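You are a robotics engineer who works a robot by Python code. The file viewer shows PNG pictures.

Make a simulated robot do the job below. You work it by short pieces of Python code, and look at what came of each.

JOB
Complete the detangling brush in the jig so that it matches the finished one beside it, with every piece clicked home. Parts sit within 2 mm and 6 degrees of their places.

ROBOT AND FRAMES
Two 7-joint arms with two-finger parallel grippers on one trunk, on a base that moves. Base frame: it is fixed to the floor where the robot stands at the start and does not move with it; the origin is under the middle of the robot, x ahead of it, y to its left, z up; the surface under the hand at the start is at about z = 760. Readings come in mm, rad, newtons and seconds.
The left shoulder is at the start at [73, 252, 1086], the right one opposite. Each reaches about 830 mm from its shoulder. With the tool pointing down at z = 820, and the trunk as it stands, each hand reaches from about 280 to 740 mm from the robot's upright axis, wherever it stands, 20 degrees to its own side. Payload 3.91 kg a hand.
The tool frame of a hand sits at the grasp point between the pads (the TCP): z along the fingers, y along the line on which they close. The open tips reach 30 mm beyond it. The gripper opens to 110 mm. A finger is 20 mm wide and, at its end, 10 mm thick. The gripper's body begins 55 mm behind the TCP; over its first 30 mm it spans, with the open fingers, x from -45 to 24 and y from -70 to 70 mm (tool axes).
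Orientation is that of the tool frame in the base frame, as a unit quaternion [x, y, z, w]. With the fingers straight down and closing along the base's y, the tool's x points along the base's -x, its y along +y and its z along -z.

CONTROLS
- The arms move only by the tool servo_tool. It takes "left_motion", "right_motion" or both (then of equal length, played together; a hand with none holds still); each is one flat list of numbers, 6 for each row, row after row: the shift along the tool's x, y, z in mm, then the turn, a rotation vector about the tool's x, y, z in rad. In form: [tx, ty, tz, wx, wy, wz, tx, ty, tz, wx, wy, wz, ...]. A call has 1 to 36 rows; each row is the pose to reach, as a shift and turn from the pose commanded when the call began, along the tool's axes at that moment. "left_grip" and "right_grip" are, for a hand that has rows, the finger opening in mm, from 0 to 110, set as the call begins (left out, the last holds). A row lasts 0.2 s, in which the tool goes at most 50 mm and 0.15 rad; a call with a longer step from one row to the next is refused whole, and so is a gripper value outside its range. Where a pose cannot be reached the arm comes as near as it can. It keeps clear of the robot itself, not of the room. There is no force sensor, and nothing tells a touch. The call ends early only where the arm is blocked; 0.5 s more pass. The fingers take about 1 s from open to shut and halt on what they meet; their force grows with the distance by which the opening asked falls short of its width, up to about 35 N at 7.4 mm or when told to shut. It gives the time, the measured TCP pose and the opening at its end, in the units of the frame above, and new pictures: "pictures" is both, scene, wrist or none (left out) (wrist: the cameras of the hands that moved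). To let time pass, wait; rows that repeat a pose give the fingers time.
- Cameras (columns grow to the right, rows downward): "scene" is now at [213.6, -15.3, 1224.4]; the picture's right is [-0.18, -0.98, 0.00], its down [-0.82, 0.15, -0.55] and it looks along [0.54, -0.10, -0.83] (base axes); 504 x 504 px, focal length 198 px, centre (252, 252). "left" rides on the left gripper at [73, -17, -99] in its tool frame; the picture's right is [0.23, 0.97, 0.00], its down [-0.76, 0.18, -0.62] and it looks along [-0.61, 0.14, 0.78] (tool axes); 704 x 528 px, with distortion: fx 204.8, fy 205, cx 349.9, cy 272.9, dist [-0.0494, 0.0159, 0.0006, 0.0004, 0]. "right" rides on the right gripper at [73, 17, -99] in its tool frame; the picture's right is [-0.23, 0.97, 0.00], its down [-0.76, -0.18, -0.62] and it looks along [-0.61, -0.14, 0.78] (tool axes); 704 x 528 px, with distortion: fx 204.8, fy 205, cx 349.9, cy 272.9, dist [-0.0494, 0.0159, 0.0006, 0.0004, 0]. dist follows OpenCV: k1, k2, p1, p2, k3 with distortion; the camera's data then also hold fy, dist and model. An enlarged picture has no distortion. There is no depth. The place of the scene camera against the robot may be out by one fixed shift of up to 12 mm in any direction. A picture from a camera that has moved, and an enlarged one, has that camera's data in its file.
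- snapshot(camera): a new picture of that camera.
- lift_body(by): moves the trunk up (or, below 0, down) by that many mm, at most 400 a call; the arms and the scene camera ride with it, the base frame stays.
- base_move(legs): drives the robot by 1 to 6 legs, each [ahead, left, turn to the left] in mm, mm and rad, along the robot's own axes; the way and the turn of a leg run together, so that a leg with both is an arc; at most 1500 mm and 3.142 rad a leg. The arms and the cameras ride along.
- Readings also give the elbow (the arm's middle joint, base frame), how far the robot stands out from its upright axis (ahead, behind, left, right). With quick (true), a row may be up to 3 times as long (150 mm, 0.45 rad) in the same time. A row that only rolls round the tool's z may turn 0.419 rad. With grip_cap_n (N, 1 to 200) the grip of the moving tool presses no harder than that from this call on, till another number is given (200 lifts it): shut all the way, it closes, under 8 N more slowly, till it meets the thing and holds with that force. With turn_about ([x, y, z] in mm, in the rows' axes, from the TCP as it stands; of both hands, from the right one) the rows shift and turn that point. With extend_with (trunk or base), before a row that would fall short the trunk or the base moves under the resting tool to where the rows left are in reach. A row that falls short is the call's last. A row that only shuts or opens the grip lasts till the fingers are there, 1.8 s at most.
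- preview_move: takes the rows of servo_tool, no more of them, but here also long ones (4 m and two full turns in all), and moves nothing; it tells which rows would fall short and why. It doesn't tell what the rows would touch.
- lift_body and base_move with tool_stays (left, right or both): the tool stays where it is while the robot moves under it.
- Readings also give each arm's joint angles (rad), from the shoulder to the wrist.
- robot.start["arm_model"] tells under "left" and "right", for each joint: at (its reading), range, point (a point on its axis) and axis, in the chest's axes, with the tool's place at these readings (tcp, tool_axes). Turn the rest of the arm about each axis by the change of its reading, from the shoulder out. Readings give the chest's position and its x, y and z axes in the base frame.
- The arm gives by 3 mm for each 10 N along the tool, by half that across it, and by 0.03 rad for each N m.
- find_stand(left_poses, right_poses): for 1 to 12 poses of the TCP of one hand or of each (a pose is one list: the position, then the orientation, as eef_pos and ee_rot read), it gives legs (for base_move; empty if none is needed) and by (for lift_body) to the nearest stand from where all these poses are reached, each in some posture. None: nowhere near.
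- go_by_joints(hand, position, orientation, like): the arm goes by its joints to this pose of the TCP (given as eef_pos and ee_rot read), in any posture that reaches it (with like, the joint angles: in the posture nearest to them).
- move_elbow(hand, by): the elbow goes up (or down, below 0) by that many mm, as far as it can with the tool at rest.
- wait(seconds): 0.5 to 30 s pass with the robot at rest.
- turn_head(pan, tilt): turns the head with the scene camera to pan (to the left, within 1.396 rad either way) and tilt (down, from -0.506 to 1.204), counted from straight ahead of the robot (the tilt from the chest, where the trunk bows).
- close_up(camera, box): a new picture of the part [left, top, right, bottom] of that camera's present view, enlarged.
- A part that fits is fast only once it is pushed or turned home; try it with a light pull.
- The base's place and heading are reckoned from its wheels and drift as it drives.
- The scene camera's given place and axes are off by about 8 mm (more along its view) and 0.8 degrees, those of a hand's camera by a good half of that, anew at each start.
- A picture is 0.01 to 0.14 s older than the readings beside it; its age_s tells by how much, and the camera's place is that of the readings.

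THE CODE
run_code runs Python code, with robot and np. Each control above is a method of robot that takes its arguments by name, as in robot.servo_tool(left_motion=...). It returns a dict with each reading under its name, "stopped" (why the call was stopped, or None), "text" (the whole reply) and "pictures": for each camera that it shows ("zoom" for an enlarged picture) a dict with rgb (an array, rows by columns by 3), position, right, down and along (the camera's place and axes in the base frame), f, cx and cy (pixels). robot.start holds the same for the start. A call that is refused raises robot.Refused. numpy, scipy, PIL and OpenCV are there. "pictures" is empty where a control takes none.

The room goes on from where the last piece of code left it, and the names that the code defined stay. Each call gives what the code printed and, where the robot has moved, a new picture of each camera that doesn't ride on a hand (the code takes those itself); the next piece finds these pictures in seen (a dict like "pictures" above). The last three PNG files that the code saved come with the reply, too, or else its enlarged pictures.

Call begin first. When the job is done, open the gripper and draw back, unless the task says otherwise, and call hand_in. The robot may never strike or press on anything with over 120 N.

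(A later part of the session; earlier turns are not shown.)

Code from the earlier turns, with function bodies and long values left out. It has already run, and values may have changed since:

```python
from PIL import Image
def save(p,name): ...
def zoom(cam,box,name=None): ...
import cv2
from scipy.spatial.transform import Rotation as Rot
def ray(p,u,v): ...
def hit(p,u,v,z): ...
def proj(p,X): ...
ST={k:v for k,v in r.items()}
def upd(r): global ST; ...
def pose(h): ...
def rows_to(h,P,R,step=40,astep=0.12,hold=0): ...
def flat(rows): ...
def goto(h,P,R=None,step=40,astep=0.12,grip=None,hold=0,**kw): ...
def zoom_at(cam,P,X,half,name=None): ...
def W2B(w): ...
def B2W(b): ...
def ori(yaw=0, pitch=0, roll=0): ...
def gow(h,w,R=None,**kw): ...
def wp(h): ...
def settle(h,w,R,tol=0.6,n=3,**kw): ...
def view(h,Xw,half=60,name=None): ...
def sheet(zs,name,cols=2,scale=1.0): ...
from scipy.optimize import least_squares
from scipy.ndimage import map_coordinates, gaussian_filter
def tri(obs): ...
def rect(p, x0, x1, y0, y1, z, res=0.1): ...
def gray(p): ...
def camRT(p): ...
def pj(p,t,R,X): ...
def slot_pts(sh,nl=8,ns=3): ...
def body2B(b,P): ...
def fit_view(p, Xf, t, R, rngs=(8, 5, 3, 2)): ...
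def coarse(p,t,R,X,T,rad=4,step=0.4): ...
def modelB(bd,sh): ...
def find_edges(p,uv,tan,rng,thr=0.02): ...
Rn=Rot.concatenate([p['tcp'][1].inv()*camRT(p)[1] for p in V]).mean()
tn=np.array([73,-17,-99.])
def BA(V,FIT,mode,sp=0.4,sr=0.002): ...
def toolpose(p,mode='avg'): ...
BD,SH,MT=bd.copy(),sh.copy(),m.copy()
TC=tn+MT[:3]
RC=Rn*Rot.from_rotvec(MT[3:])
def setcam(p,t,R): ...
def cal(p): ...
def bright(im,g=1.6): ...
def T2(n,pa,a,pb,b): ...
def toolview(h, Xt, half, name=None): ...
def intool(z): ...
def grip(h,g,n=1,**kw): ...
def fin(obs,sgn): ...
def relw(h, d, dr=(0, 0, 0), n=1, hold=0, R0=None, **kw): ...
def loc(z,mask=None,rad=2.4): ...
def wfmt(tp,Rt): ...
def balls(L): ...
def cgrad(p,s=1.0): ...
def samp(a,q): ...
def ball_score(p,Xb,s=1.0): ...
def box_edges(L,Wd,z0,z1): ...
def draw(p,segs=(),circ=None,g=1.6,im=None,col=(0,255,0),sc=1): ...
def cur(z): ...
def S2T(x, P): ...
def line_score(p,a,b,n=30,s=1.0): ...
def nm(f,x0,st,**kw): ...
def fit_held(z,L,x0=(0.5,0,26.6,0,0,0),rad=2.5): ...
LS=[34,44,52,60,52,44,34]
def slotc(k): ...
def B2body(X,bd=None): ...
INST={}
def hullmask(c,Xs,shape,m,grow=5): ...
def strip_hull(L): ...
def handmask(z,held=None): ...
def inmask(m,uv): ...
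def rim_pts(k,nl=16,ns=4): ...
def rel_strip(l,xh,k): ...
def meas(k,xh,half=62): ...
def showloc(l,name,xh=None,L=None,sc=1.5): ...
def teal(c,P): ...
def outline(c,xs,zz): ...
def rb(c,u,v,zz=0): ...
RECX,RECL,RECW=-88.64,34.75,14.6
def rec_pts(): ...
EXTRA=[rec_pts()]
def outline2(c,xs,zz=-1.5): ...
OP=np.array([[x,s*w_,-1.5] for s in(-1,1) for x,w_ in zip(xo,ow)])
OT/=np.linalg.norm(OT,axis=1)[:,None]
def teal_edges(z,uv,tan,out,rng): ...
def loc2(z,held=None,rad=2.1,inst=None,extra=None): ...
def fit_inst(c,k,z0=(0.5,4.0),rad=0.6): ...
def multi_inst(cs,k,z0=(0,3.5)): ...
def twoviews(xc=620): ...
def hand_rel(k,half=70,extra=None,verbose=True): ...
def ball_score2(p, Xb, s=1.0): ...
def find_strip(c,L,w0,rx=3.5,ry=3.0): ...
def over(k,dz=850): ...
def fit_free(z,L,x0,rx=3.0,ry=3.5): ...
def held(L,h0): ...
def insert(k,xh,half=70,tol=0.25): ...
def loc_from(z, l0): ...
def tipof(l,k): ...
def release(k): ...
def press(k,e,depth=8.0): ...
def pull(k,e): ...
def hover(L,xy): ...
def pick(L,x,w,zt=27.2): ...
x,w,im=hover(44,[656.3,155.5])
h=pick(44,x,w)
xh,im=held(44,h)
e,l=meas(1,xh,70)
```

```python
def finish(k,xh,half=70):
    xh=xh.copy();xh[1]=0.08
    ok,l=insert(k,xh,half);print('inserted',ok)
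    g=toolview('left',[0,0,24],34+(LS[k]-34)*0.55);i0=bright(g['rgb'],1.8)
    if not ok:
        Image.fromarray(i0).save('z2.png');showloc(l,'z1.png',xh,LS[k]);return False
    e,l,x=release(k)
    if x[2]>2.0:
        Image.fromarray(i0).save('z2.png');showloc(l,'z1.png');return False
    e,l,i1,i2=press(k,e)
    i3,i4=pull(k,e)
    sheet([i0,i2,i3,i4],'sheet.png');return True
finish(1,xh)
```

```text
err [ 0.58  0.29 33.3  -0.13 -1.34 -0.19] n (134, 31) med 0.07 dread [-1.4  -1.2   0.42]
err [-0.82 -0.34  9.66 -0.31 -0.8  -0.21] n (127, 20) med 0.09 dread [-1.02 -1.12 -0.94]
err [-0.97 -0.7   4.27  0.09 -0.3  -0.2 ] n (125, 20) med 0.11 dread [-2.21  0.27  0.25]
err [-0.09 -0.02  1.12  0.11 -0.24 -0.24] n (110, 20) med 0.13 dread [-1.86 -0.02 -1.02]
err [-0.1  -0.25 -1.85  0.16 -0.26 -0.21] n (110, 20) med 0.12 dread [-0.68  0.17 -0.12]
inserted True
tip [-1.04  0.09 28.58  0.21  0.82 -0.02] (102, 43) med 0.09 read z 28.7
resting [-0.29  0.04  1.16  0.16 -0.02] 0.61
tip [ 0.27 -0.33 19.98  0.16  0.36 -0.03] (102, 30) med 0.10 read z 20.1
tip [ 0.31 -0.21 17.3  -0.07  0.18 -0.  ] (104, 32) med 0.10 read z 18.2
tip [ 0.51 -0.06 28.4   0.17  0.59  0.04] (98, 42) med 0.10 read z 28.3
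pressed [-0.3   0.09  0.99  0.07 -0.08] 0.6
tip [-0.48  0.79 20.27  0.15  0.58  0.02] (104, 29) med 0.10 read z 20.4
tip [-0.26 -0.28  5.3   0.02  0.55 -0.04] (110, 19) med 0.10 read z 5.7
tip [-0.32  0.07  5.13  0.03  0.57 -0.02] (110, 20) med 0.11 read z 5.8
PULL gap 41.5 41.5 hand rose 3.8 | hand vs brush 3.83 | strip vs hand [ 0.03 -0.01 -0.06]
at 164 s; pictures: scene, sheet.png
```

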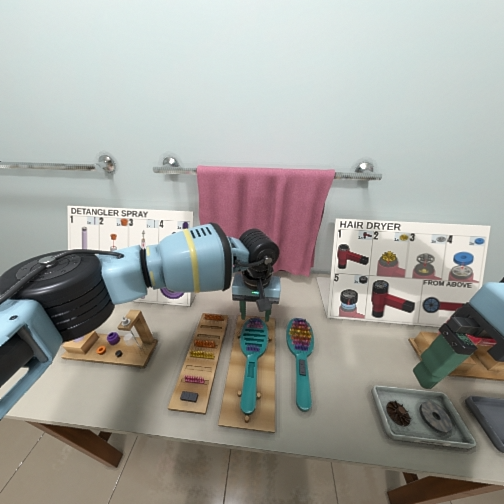

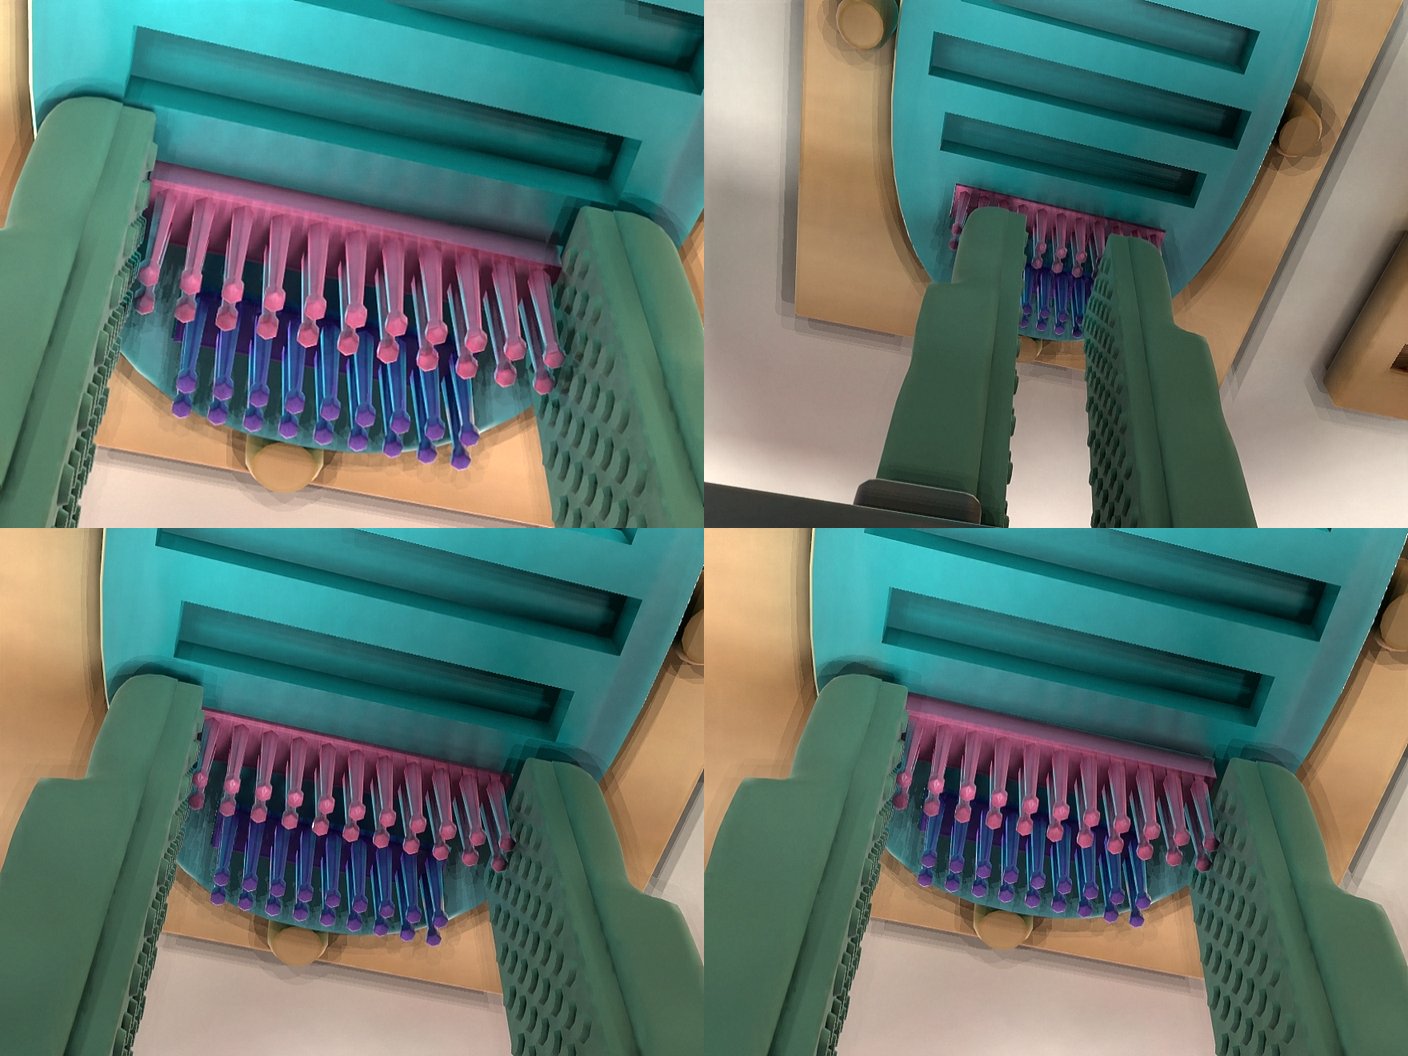

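```python
def press(k,e,depth=8.5,xo=0.0,gap=None):
    L=LS[k];grip('left',max(6,L-28) if gap is None else gap)
    tg=np.array([xo,0,0])
    relw('left',tg-e[:3]+[0,0,20.5],-e[3:]*.6*(np.abs(e[3:])>0.3),n=2);e,l=hand_rel(k)
    assert abs(e[0]-xo)<2 and abs(e[1])<2 and abs(e[2]-20.5)<2
    relw('left',[(xo-e[0])*.6,-e[1]*.6,17.0-e[2]],n=3)
    relw('left',[0,0,-(depth-.7)],n=5,hold=3);e,l=hand_rel(k);im=bright(l['z']['rgb'],1.8)
    relw('left',[0,0,depth+11],n=3);grip('left',min(L+40,100))
    e,l=hand_rel(k);x,sc,Xb=fit_inst(l['cam'],k,(0,3));print('pressed',x,round(sc,2))
    return e,l,draw(l['cam'],[],None,g=1.8),im
grip('left',84);e,l=hand_rel(1);print(fit_inst(l['cam'],1,(0,4))[:2])
e,l,i1,i2=press(1,e,xo=-3.5)
i3,i4=pull(1,e)
sheet([i1,i2,i3,i4],'sheet.png')
```

```text
tip [-0.37  0.4  38.52  0.12  0.56  0.06] (94, 41) med 0.10 read z 38.8
(array([0.21, 0.27, 0.92, 0.07, 0.21]), np.float64(0.6056908019381331))
tip [-2.4  -0.61 20.65  0.11  0.15  0.02] (108, 30) med 0.08 read z 21.2
tip [-2.94 -0.05 17.36 -0.02 -0.18  0.04] (110, 30) med 0.08 read z 17.6
tip [-2.49 -0.04 28.53  0.17  0.08  0.06] (104, 43) med 0.10 read z 28.1
pressed [-0.16  0.03  1.21  0.19  0.12] 0.61
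tip [-0.68  0.22 20.07  0.16  0.11  0.07] (104, 28) med 0.09 read z 19.4
tip [0.76 0.42 5.6  0.12 0.07 0.08] (107, 19) med 0.11 read z 5.7
tip [ 0.03  0.06  5.21  0.03  0.01 -0.05] (109, 20) med 0.11 read z 5.9
PULL gap 41.8 41.8 hand rose 2.2 | hand vs brush 0.10 | strip vs hand [-0.02  0.02  0.14]
at 182 s; pictures: scene, sheet.png
```

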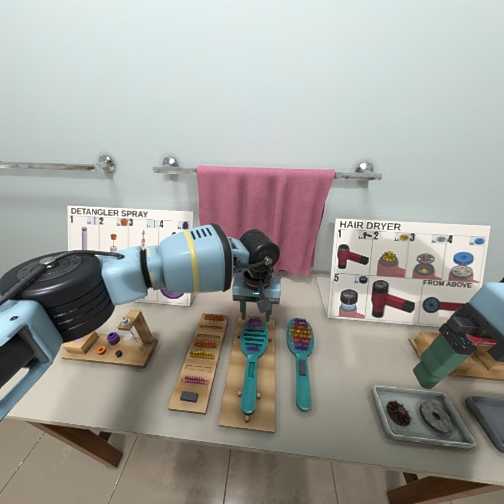

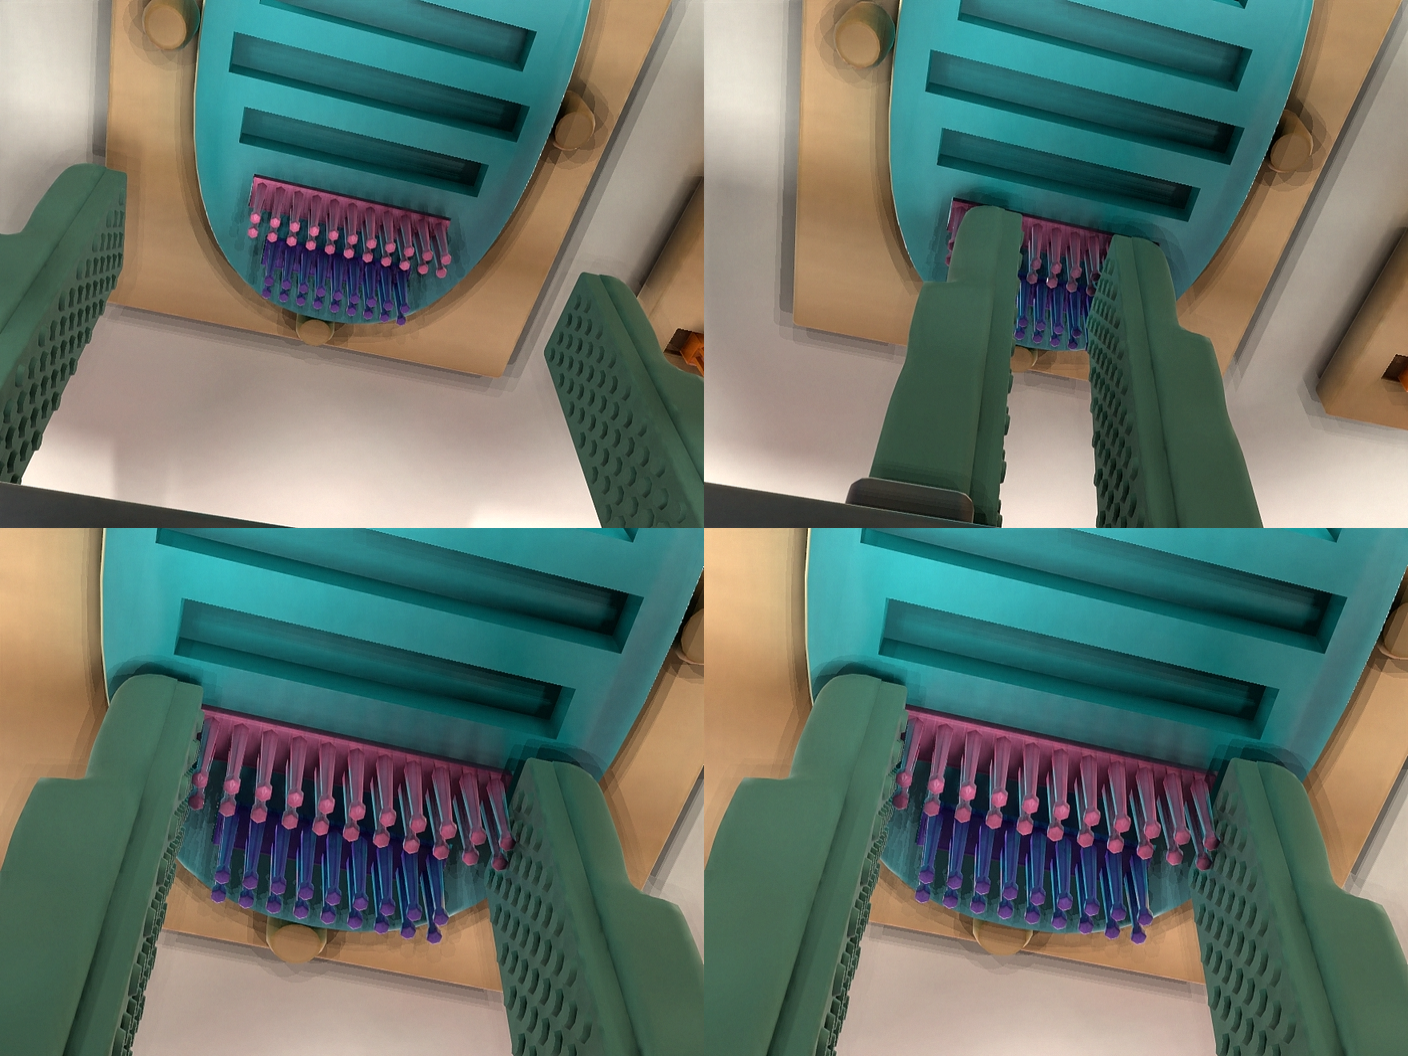

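```python
x,w,im0=hover(52,[684.2,155.8])
Image.fromarray(im0).save('z1.png');print(ST['left_joint angles'])
r=robot.snapshot(camera='left');save(r['pictures']['left'],'left.png')
```

```text
at [684.38 154.31 829.43   0.19  -0.17  -0.42]
strip [682.66 156.37  -0.04]
[2.025, 0.456, -1.655, 1.319, -1.616, 1.44, -2.271]
at 184 s; pictures: scene, z1.png, left.png
```

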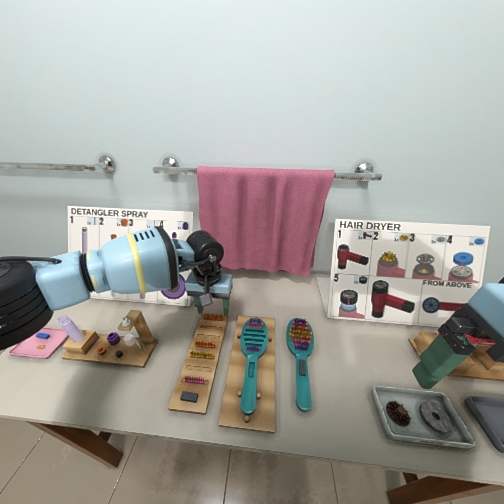

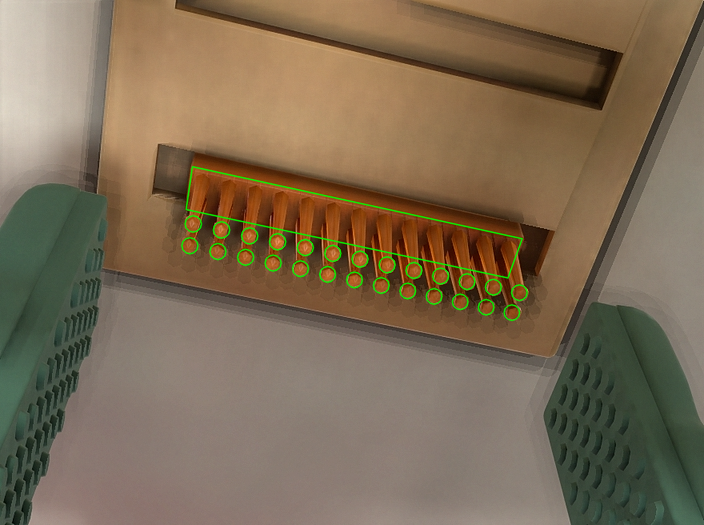

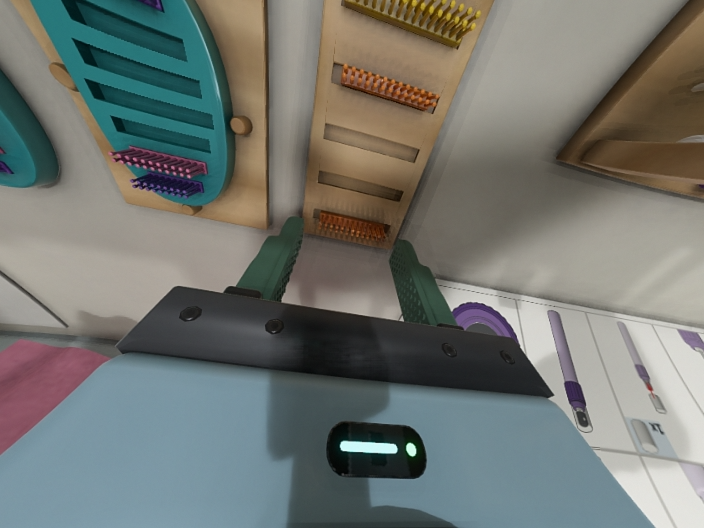

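```python
h=pick(52,x,w)
over(2,848)
xh,im=held(52,h)
e,l=meas(2,xh,70);showloc(l,'z1.png',xh,52);Image.fromarray(im).save('z2.png')
```

```text
hover [ 0.71 -0.42 36.77  0.    0.    0.05] 0.42 [682.91 155.99 812.87   0.21  -0.22   0.08]
low [ 0.79  0.31 29.66  0.    0.    0.12] 0.42 [683.79 155.45 806.16   0.26  -0.2    0.1 ]
low [-0.24  0.81 26.91  0.    0.    0.07] 0.41 [682.5  154.78 802.92   0.25  -0.2    0.1 ]
gap 51.0
held [ 0.45 -0.01 26.59  0.    0.    0.1 ] -> [ 0.3  -0.01 26.6   0.   -0.6   0.04] 0.476 0.767
err [-2.58 -0.55 35.01 -0.15 -0.52 -0.02] n (142, 29) med 0.09 dread [-0.91 -0.09 -0.43]
at 191 s; pictures: scene, z1.png, z2.png
```

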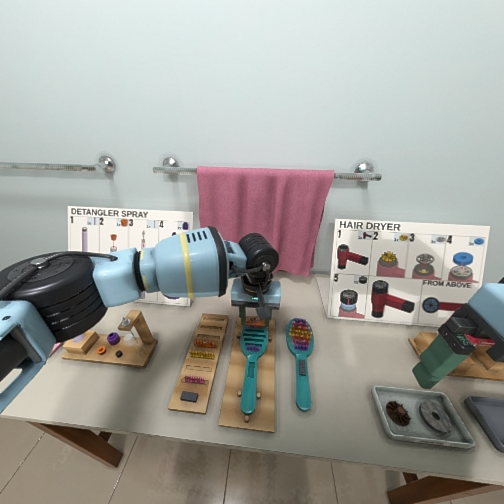

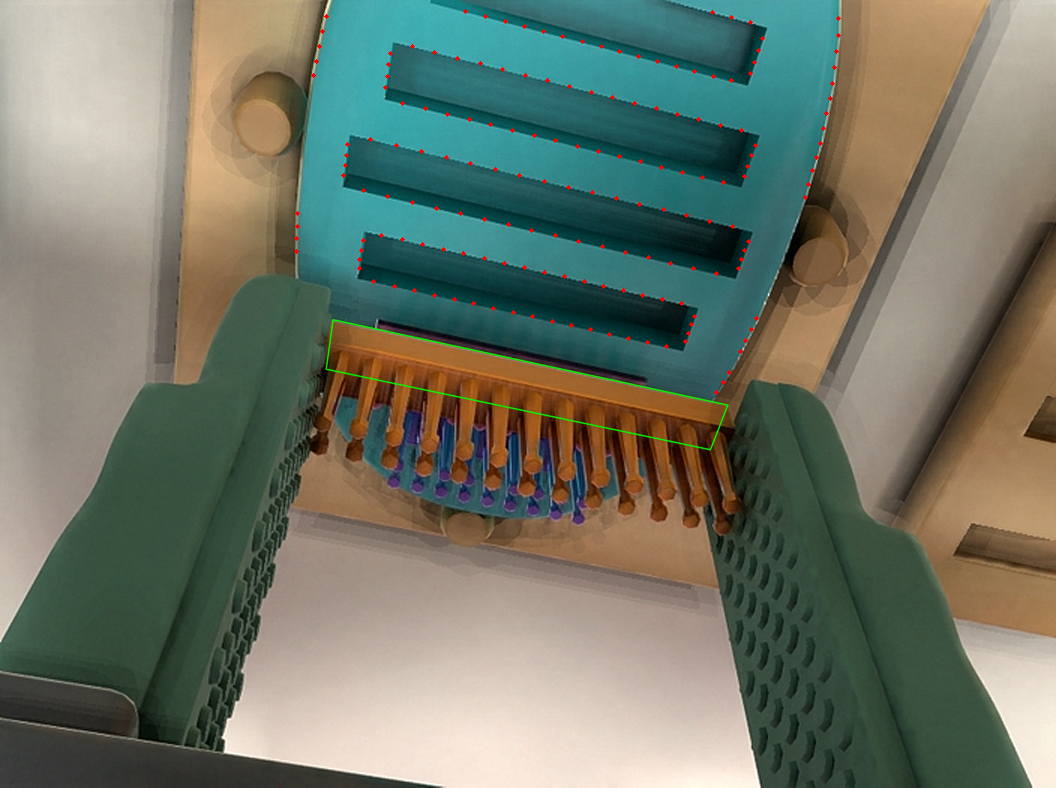

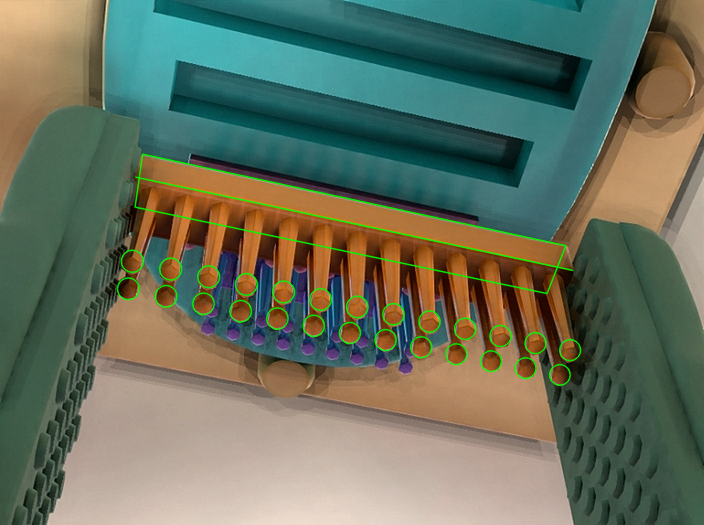

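```python
def finish(k,xh,half=70,xo=0,gap=None):
    xh=xh.copy();xh[1]=0.08
    e,l=meas(k,xh,half);relw('left',-e[:3]+[0,0,21],-e[3:]*.6,n=2)
    ok,l=insert(k,xh,half);print('inserted',ok)
    g=toolview('left',[0,0,24],34+(LS[k]-34)*0.55);i0=bright(g['rgb'],1.8)
    if not ok:
        Image.fromarray(i0).save('z2.png');showloc(l,'z1.png',xh,LS[k]);return False
    e,l,x=release(k)
    if x[2]>2.0:
        Image.fromarray(i0).save('z2.png');showloc(l,'z1.png');return False
    e,l,i1,i2=press(k,e,xo=xo,gap=gap)
    i3,i4=pull(k,e)
    sheet([i0,i2,i3,i4],'sheet.png');return True
finish(2,xh,xo=-3.5)
```

```text
err [-2.58 -0.46 35.01 -0.14 -0.52 -0.02] n (142, 29) med 0.08 dread [-0.92 -0.1  -0.43]
err [ 0.16 -0.97 19.83  0.01 -0.65 -0.11] n (143, 22) med 0.10 dread [-1.77 -0.09 -0.82]
err [-0.66 -0.28 10.25  0.03 -0.06 -0.12] n (127, 21) med 0.11 dread [-0.73  1.42 -0.37]
err [-0.07  0.61  3.84  0.1  -0.13 -0.09] n (126, 23) med 0.15 dread [-0.47  0.58 -0.89]
err [-0.1   0.86  2.66  0.09 -0.15 -0.06] n (126, 23) med 0.13 dread [-1.38  0.73 -0.05]
err [ 0.48  0.16 -0.09  0.06 -0.01 -0.04] n (108, 22) med 0.14 dread [-0.81  0.45  0.32]
err [ 0.11 -0.32  1.44  0.06 -0.1  -0.08] n (109, 23) med 0.14 dread [-0.6  -0.27  0.06]
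err [-0.15 -0.04 -2.2   0.07 -0.03 -0.06] n (109, 23) med 0.14 dread [-0.99  0.47 -0.19]
inserted True
tip [-0.69  0.47 28.01  0.15  0.5   0.01] (100, 54) med 0.10 read z 28.4
resting [-0.11 -0.02  1.22  0.46  0.13] 0.6
tip [-2.89 -0.69 20.98  0.09  0.57  0.05] (109, 29) med 0.11 read z 20.3
tip [-3.05 -0.35 17.22 -0.08  0.01  0.01] (112, 28) med 0.11 read z 17.9
tip [-3.09 -0.03 28.69  0.04  0.4   0.02] (106, 56) med 0.10 read z 29.7
pressed [-0.25 -0.01  1.37  0.2   0.05] 0.6
tip [-0.27 -0.8  20.19  0.01  0.43 -0.03] (104, 33) med 0.10 read z 19.5
tip [ 0.66 -0.59  5.03 -0.05  0.42  0.01] (109, 28) med 0.13 read z 5.4
tip [ 0.88  0.01  4.86 -0.    0.4   0.23] (108, 20) med 0.14 read z 5.2
PULL gap 49.9 49.9 hand rose 2.7 | hand vs brush 0.12 | strip vs hand [0.06 0.   0.08]
at 217 s; pictures: scene, sheet.png
```

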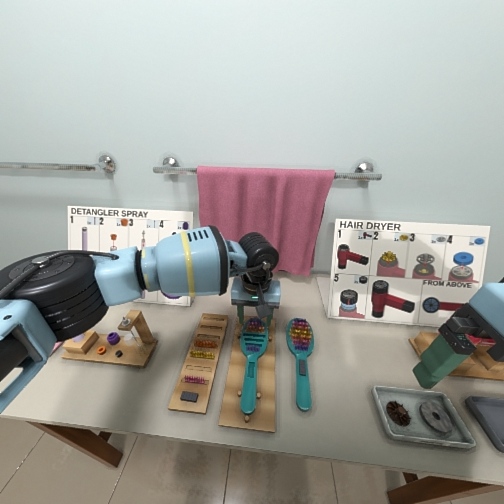

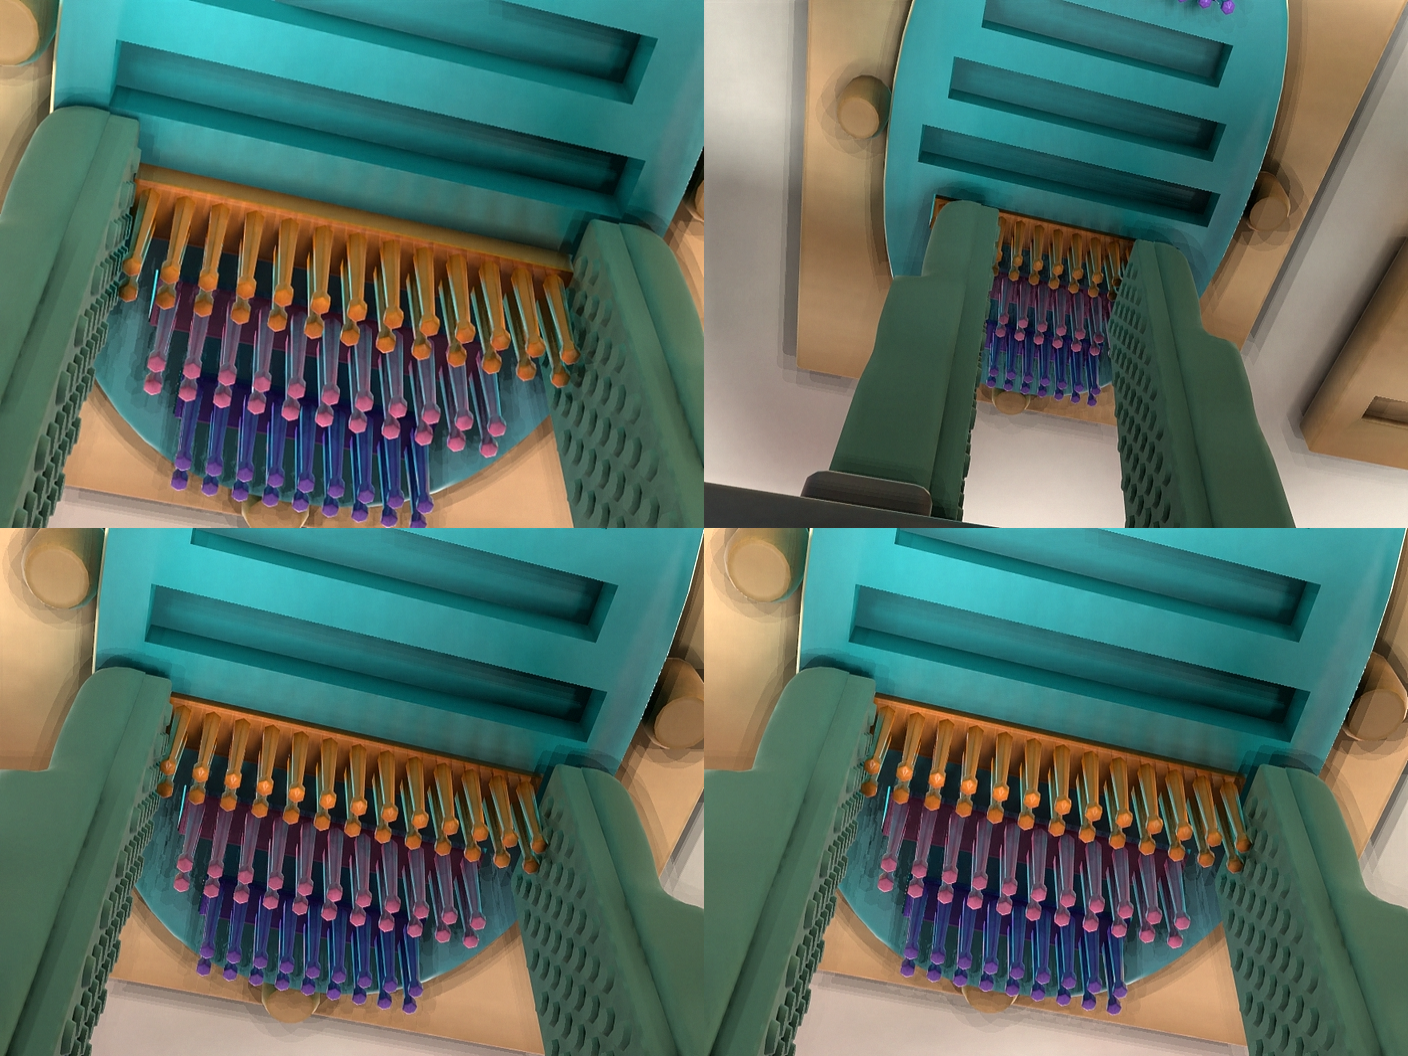

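```python
BD[0]+=0.9
x,w,im0=hover(44,[515.0,157.0])
Image.fromarray(im0).save('z1.png');print(ST['left_joint angles'])
```

```text
at [515.98 156.12 828.37  -0.09  -0.06   0.19]
strip [515.56 156.03  -0.02]
[2.014, 0.73, -1.693, 2.068, -1.717, 1.442, -1.778]
at 219 s; pictures: scene, z1.png
```

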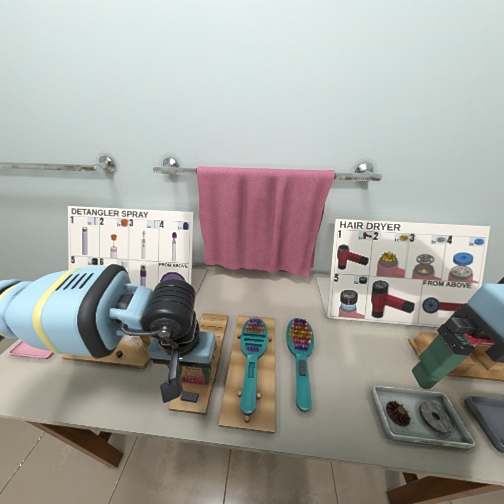

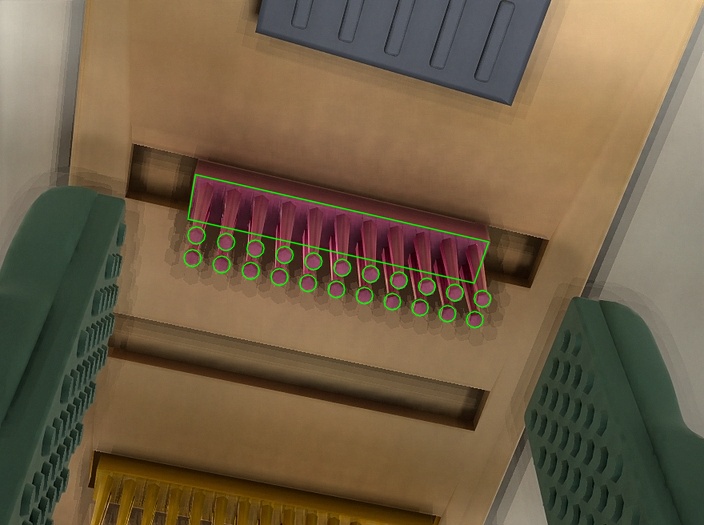

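```python
h=pick(44,x,w)
over(5,848)
xh,im=held(44,h)
e,l=meas(5,xh,70);relw('left',-e[:3]+[0,0,21],-e[3:]*.6,n=2)
e,l=meas(5,xh,70);relw('left',-e[:3]+[0,0,10],n=2)
e,l=meas(5,xh,80);showloc(l,'z1.png',xh,44);Image.fromarray(im).save('z2.png')
```

```text
hover [ 1.52 -0.76 37.77  0.    0.    0.37] 0.39 [516.82 157.42 813.86  -0.14   0.26   0.28]
low [ 1.45 -0.71 29.99  0.    0.    0.35] 0.38 [516.1  157.35 805.8   -0.04   0.23   0.28]
low [ 1.36 -0.66 26.87  0.    0.    0.33] 0.38 [516.66 157.29 802.9   -0.05   0.23   0.26]
gap 43.3
held [ 1.19 -0.08 26.54  0.    0.    0.3 ] -> [ 0.93 -0.05 26.68  0.   -0.65  0.28] 0.476 0.873
err [ 0.73  1.14 32.    0.2  -0.72 -0.61] n (40, 33) med 0.05 dread [-0.17 -2.33  0.08]
err [-0.24 -0.66 20.71 -0.02 -0.28 -0.06] n (23, 23) med 0.10 dread [-0.09 -0.44 -0.19]
err [-0.54 -0.71  9.46 -0.02 -0.44 -0.03] n (27, 13) med 0.11 dread [-0.22 -0.41  0.1 ]
at 228 s; pictures: scene, z1.png, z2.png
```

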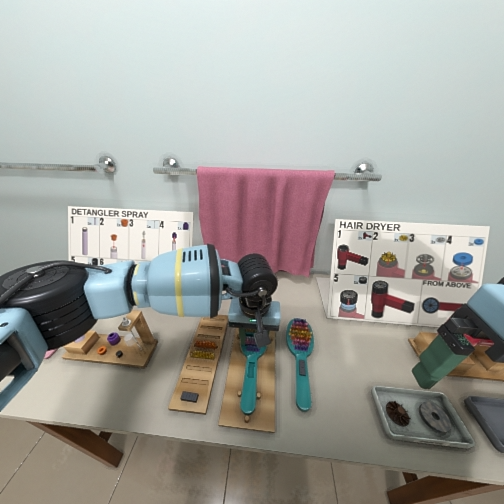

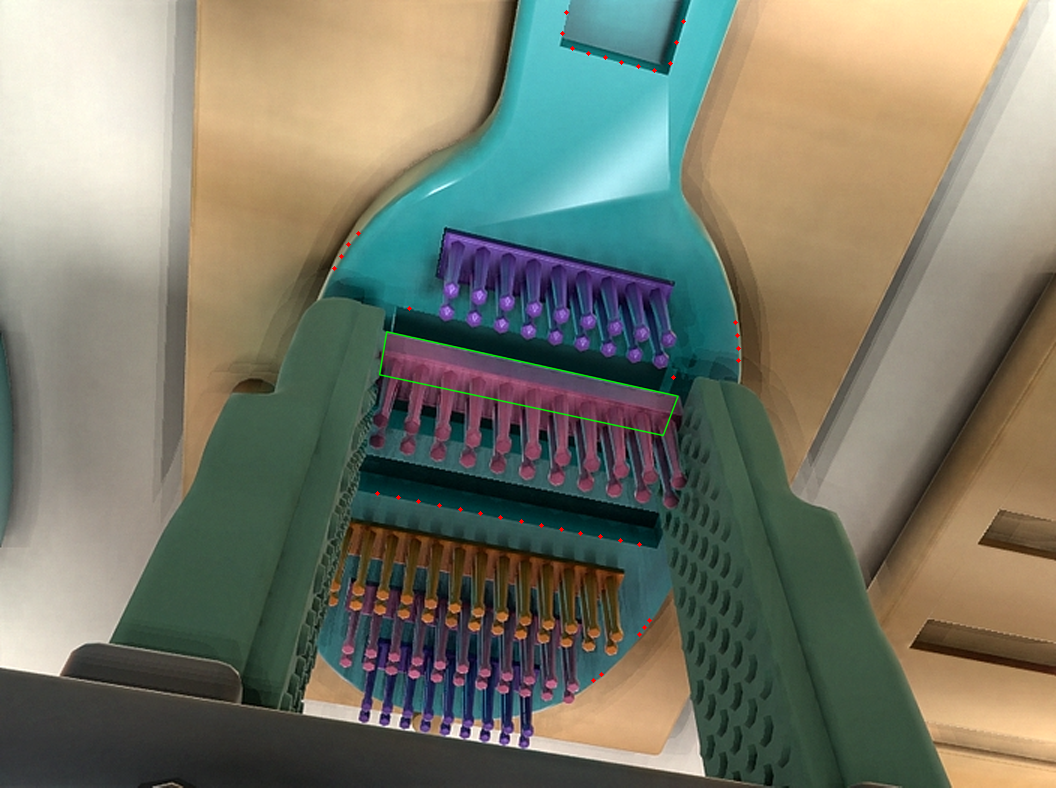

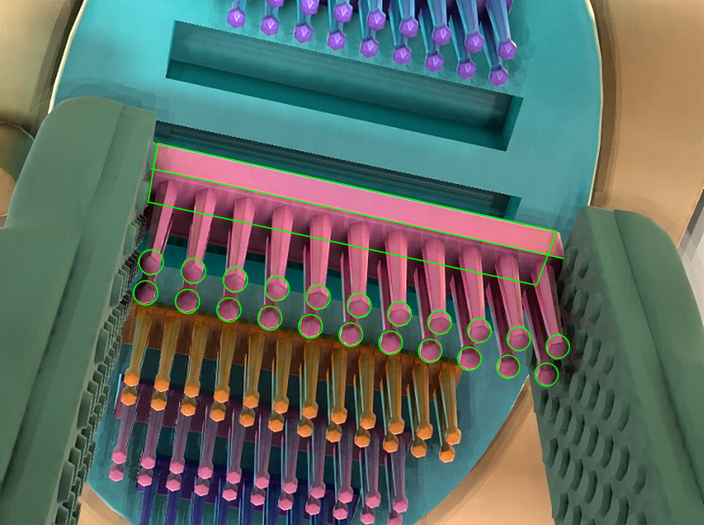

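```python
def ball_centres(z,uv,rr,rng):
    gx,gy=cgrad(z,1.0);a=np.linspace(0,2*np.pi,16,endpoint=False);n=np.stack([np.cos(a),np.sin(a)],1)
    s=np.arange(-rng,rng+.01,.25);D=np.stack(np.meshgrid(s,s,indexing='ij'),-1).reshape(-1,2);out=[]
    for u,r_ in zip(uv,rr):
        q=(u+D[:,None]+r_*n[None]).reshape(-1,2);nn=np.tile(n,(len(D),1))
        sc=np.sqrt(np.linalg.norm(samp(gx,q)*nn[:,:1]+samp(gy,q)*nn[:,1:],axis=1)).reshape(len(D),-1).mean(1)
        out.append(u+D[np.argmax(sc)])
    return np.array(out).reshape(-1,2)
def loc2(z,held=None,rad=2.4,inst=None,extra=None):
    inst=INST if inst is None else inst
    c=cal(z);t0,R0=camRT(c)
    mh=handmask(z,held)
    # gripper body
    hullmask(intool(z),np.array([[x,y,zz] for x in(-45,26) for y in(-70,70) for zz in(-50,-60)]),None,mh)
    PT=[rim_pts(k) for k in range(7) if k not in inst]+(EXTRA if extra is None else extra)
    P=np.vstack([a for a,b in PT]+[np.zeros((0,3))]);T=np.vstack([b for a,b in PT]+[np.zeros((0,3))])
    X=body2B(BD,P);T=body2B(BD,P+T)-X
    XO=body2B(BD,OP);TO=body2B(BD,OP+OT)-XO;NO=body2B(BD,OP*[1,1.01,1])-XO
    XB=body2B(BD,np.vstack([balls(LS[k])+slotc(k)+[0,0,0.9] for k in inst if inst[k] is not None]))
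    def smask(t,R):
        m=mh.copy();cc=setcam(z,t,R)
        for k in inst:
            h=strip_hull(LS[k]);h[:,2]=np.maximum(h[:,2]+1,0);hullmask(cc,body2B(BD,h+slotc(k)),None,m,grow=4)
        return m
    m=smask(t0,R0);keep=~inmask(m,proj(c,X));kb=~inmask(mh,proj(c,XB))
    # coarse search on edges and balls together
    g=gray(z);gy,gx=np.gradient(gaussian_filter(g,1.0))
    uv=pj(z,t0,R0,X[keep]);tan=pj(z,t0,R0,X[keep]+.1*T[keep])-uv;tan/=np.linalg.norm(tan,axis=1)[:,None]+1e-12;n=np.stack([-tan[:,1],tan[:,0]],1)
    ko=~inmask(m,proj(c,XO));teal_edges(z,np.zeros((1,2)),np.array([[1.,0]]),np.array([[0,1.]]),1);tg=np.hypot(*np.gradient(gaussian_filter(z['_t'],1.5)))
    best=(-1,0)
    for dx in np.arange(-rad,rad+.01,.3):
        for dy in np.arange(-rad,rad+.01,.3):
            t=t0+W2B([dx,dy,0]);sc=0
            if keep.any():
                q=pj(z,t,R0,X[keep]);sc+=np.sqrt(np.abs(samp(gx,q)*n[:,0]+samp(gy,q)*n[:,1])).sum()*2
            if ko.any(): sc+=np.sqrt(samp(tg,pj(z,t,R0,XO[ko]))).sum()*2
            if kb.any(): sc+=ball_score(setcam(z,t,R0),XB[kb],1.0)*kb.sum()*3
            if sc>best[0]:best=(sc,t)
    t=best[1];R=R0
    for rng in(4,3,2.5):
        m=smask(t,R)
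        uv=pj(z,t,R,X);keep=~inmask(m,uv);Xk,Tk=X[keep],T[keep];uv=uv[keep]
        tan=pj(z,t,R,Xk+.1*Tk)-uv;tan/=np.linalg.norm(tan,axis=1)[:,None]
        e,n,ok,st=find_edges(z,uv,tan,rng)
        uo=pj(z,t,R,XO);ko=~inmask(m,uo);uo=uo[ko];to=pj(z,t,R,XO[ko]+.1*TO[ko])-uo;to/=np.linalg.norm(to,axis=1)[:,None]
        eo,no,oko=teal_edges(z,uo,to,pj(z,t,R,XO[ko]+NO[ko])-uo,rng*3)
        ub=pj(z,t,R,XB);kb=~inmask(mh,ub);Xb=XB[kb];eb=ball_centres(z,ub[kb],1.08*z['f']/R.inv().apply(Xb-t)[:,2],rng*0.6) if kb.any() else np.zeros((0,2))
        Xa=np.vstack([Xk[ok],XO[ko][oko]]);ea=np.vstack([e[ok],eo[oko]]);na=np.vstack([n[ok],no[oko]]);sg=np.r_[np.full(ok.sum(),.3),np.full(oko.sum(),.6)]
        def res(x):
            tt=t+x[:3];RR=R*Rot.from_rotvec(x[3:])
            return np.r_[((pj(z,tt,RR,Xa)-ea)*na).sum(1)/sg,((pj(z,tt,RR,Xb)-eb)/1.0).ravel() if len(Xb) else [],(tt-t0)/1.0,(R0.inv()*RR).as_rotvec()/0.002]
        s=least_squares(res,np.zeros(6),loss='soft_l1',x_scale=[1,1,1,.005,.005,.005]);t=t+s.x[:3];R=R*Rot.from_rotvec(s.x[3:])
    Rt=R*RC.inv();tp=t-Rt.apply(TC)
    rb_=(pj(z,t,R,Xb)-eb) if len(Xb) else np.zeros((1,2))
    return dict(tp=tp,Rt=Rt,cam=setcam(z,t,R),n=(int(ok.sum()),int(oko.sum()),len(Xb)),med=float(np.median(np.abs(res(np.zeros(6))))*0.3),e=np.vstack([ea,eb]),dread=B2W(t-t0),rb=(np.median(rb_,0),np.median(np.abs(rb_),0)))
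import time;t_=time.time()
e,l=meas(5,xh,80);print(l['rb'],time.time()-t_);showloc(l,'z1.png',xh,44)
e,l=meas(5,xh,62);print(l['rb'])
```

```text
err [-0.51 -0.73  9.3   0.09 -0.55 -0.06] n (27, 11, 30) med 0.09 dread [-0.46 -0.66 -0.23]
(array([-0.27, -0.26]), array([0.38, 0.26])) 24.489874362945557
err [-0.24 -0.71  8.82  0.09 -0.63 -0.03] n (18, 12, 30) med 0.09 dread [-0.35 -0.67 -0.8 ]
(array([-0.14, -0.47]), array([0.25, 0.47]))
at 228 s; pictures: z1.png
```

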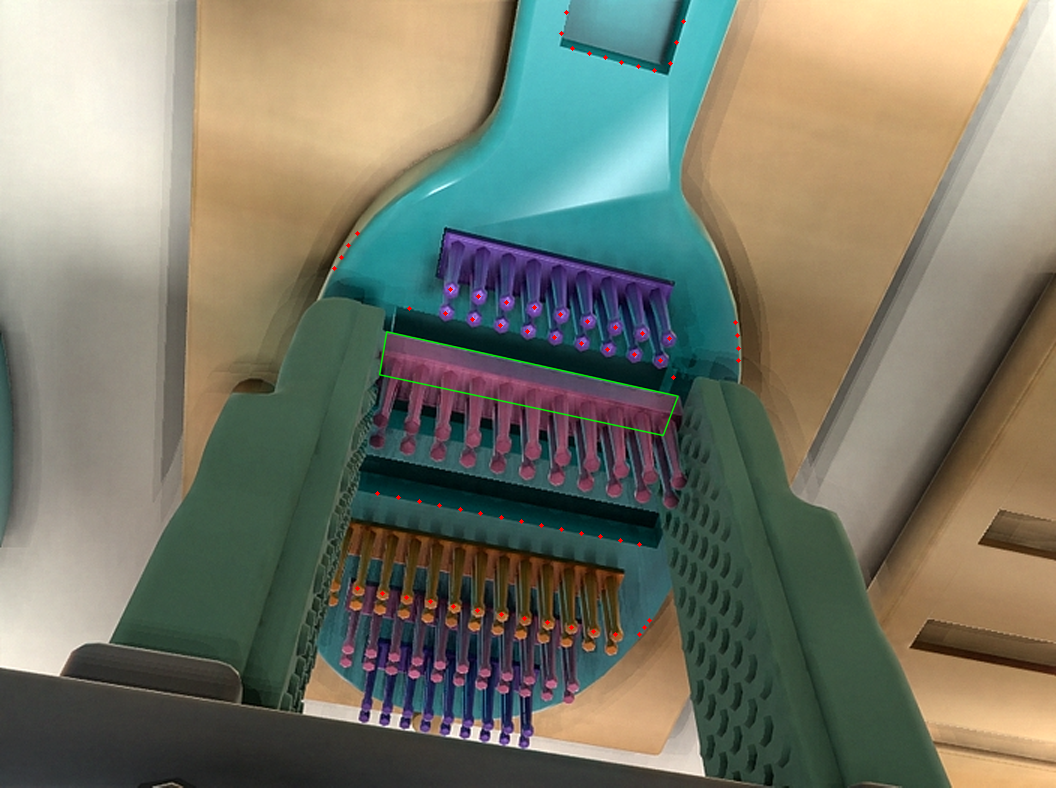

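```python
def cgrad(p,s=1.0):
    k='_cg%g'%s
    if k not in p:
        im=np.log(p['rgb'].astype(np.float32)+12)
        p[k]=(gaussian_filter(im,(s,s,0),order=(0,1,0)),gaussian_filter(im,(s,s,0),order=(1,0,0)))
    return p[k]
def samp(a,q):
    if a.dtype!=np.float32: a=a.astype(np.float32)
    return cv2.remap(a,q[None,:,0].astype(np.float32),q[None,:,1].astype(np.float32),cv2.INTER_LINEAR)[0]
_hm=hullmask
def hullmask(c,Xs,shape,m,grow=5):
    Xs=np.array(Xs,float)
    if len(Xs)==8 and np.abs(Xs[:,1]).max()==70:
        Xs=np.array([[x,y,zz] for x in(-45,20) for y in(-70,70) for zz in(-55,-60)],float)
    _hm(c,Xs,shape,m,grow)
_l2=loc2
def loc2(z,*a,**k):
    cgrad(z,1.0);return _l2(z,*a,**k)
t_=time.time()
e,l=meas(5,xh,80);print(l['rb'],time.time()-t_);showloc(l,'z1.png',xh,44)
e,l=meas(5,xh,70);print(l['rb'])
```

```text
err [-0.5  -0.73  9.26  0.06 -0.55 -0.07] n (27, 15, 82) med 0.10 dread [-0.45 -0.59 -0.26]
(array([-0.02, -0.24]), array([0.26, 0.38])) 2.859569549560547
err [-0.41 -0.75  9.15  0.04 -0.54 -0.06] n (21, 15, 75) med 0.14 dread [-0.33 -0.56 -0.35]
(array([-0.23, -0.25]), array([0.27, 0.49]))
at 228 s; pictures: z1.png
```

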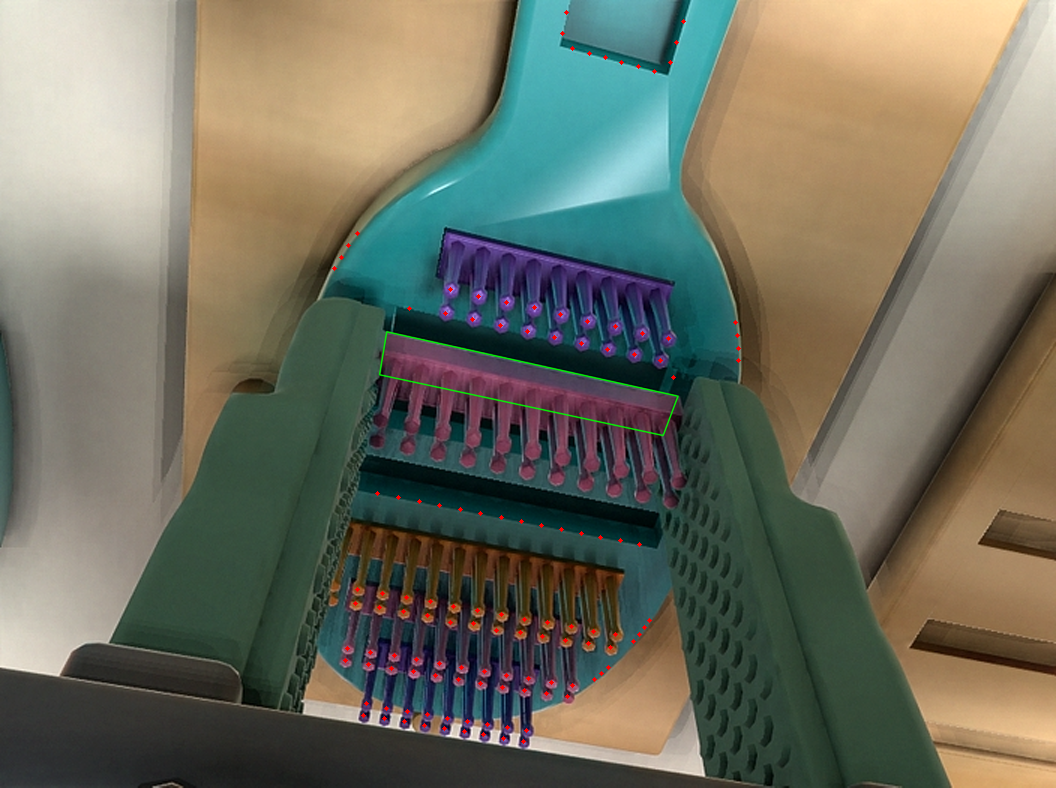

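```python
finish(5,xh,half=76,xo=2.3)
```

```text
err [-0.52 -0.61  9.29  0.04 -0.53 -0.06] n (26, 15, 82) med 0.11 dread [-0.42 -0.56 -0.21]
err [ 0.44  0.84 21.33 -0.11  0.   -0.01] n (27, 24, 82) med 0.15 dread [-1.29 -1.01 -0.03]
err [-1.87  0.48  9.86 -0.11 -0.01 -0.13] n (36, 16, 75) med 0.10 dread [-1.11 -0.59  0.35]
err [ 0.49 -0.2   4.18 -0.08  0.03 -0.12] n (38, 13, 64) med 0.13 dread [-0.68 -0.97  0.25]
err [ 0.47  0.1   1.02 -0.08  0.02 -0.1 ] n (36, 14, 64) med 0.14 dread [-0.63 -0.11  0.58]
err [ 0.56 -0.66  0.34 -0.09  0.04 -0.1 ] n (35, 12, 64) med 0.13 dread [-0.61 -0.39  0.05]
err [ 0.08  0.69  2.35 -0.08  0.01 -0.1 ] n (36, 14, 64) med 0.11 dread [-0.03 -0.11  0.18]
err [-0.75 -1.01  1.37 -0.08  0.05 -0.1 ] n (37, 10, 55) med 0.14 dread [-1.17 -0.14 -0.21]
err [-0.06  0.16  0.8  -0.11  0.02 -0.12] n (36, 11, 55) med 0.15 dread [-0.23 -0.96 -0.32]
err [-0.01  0.05 -2.2  -0.12  0.02 -0.1 ] n (50, 11, 55) med 0.13 dread [-0.09 -0.24  0.24]
inserted True
tip [ 0.32  0.41 27.23 -0.04  0.56  0.27] (64, 66, 106) med 0.10 read z 27.4
resting [-0.26  0.01  1.42  0.04  0.04] 0.59
tip [ 3.21 -0.05 20.96  0.15  0.1   0.24] (10, 25, 44) med 0.09 read z 20.7
tip [ 2.22  0.26 17.5   0.05  0.07  0.26] (10, 23, 44) med 0.14 read z 17.3
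tip [ 1.15  1.33 28.81 -0.08  0.07  0.29] (64, 66, 106) med 0.10 read z 29.1
pressed [-0.29 -0.05  1.49  0.11  0.23] 0.59
tip [ 1.6  -0.54 20.15 -0.03  0.05  0.3 ] (58, 33, 106) med 0.09 read z 20.3
tip [-0.31 -0.15  5.94 -0.12  0.16  0.26] (58, 22, 88) med 0.11 read z 6.0
tip [-0.23 -0.05  5.93 -0.09  0.18  0.28] (43, 12, 82) med 0.13 read z 6.0
PULL gap 41.5 41.5 hand rose 2.9 | hand vs brush -0.07 | strip vs hand [ 0.04 -0.01 -0.06]
at 257 s; pictures: scene, sheet.png
```

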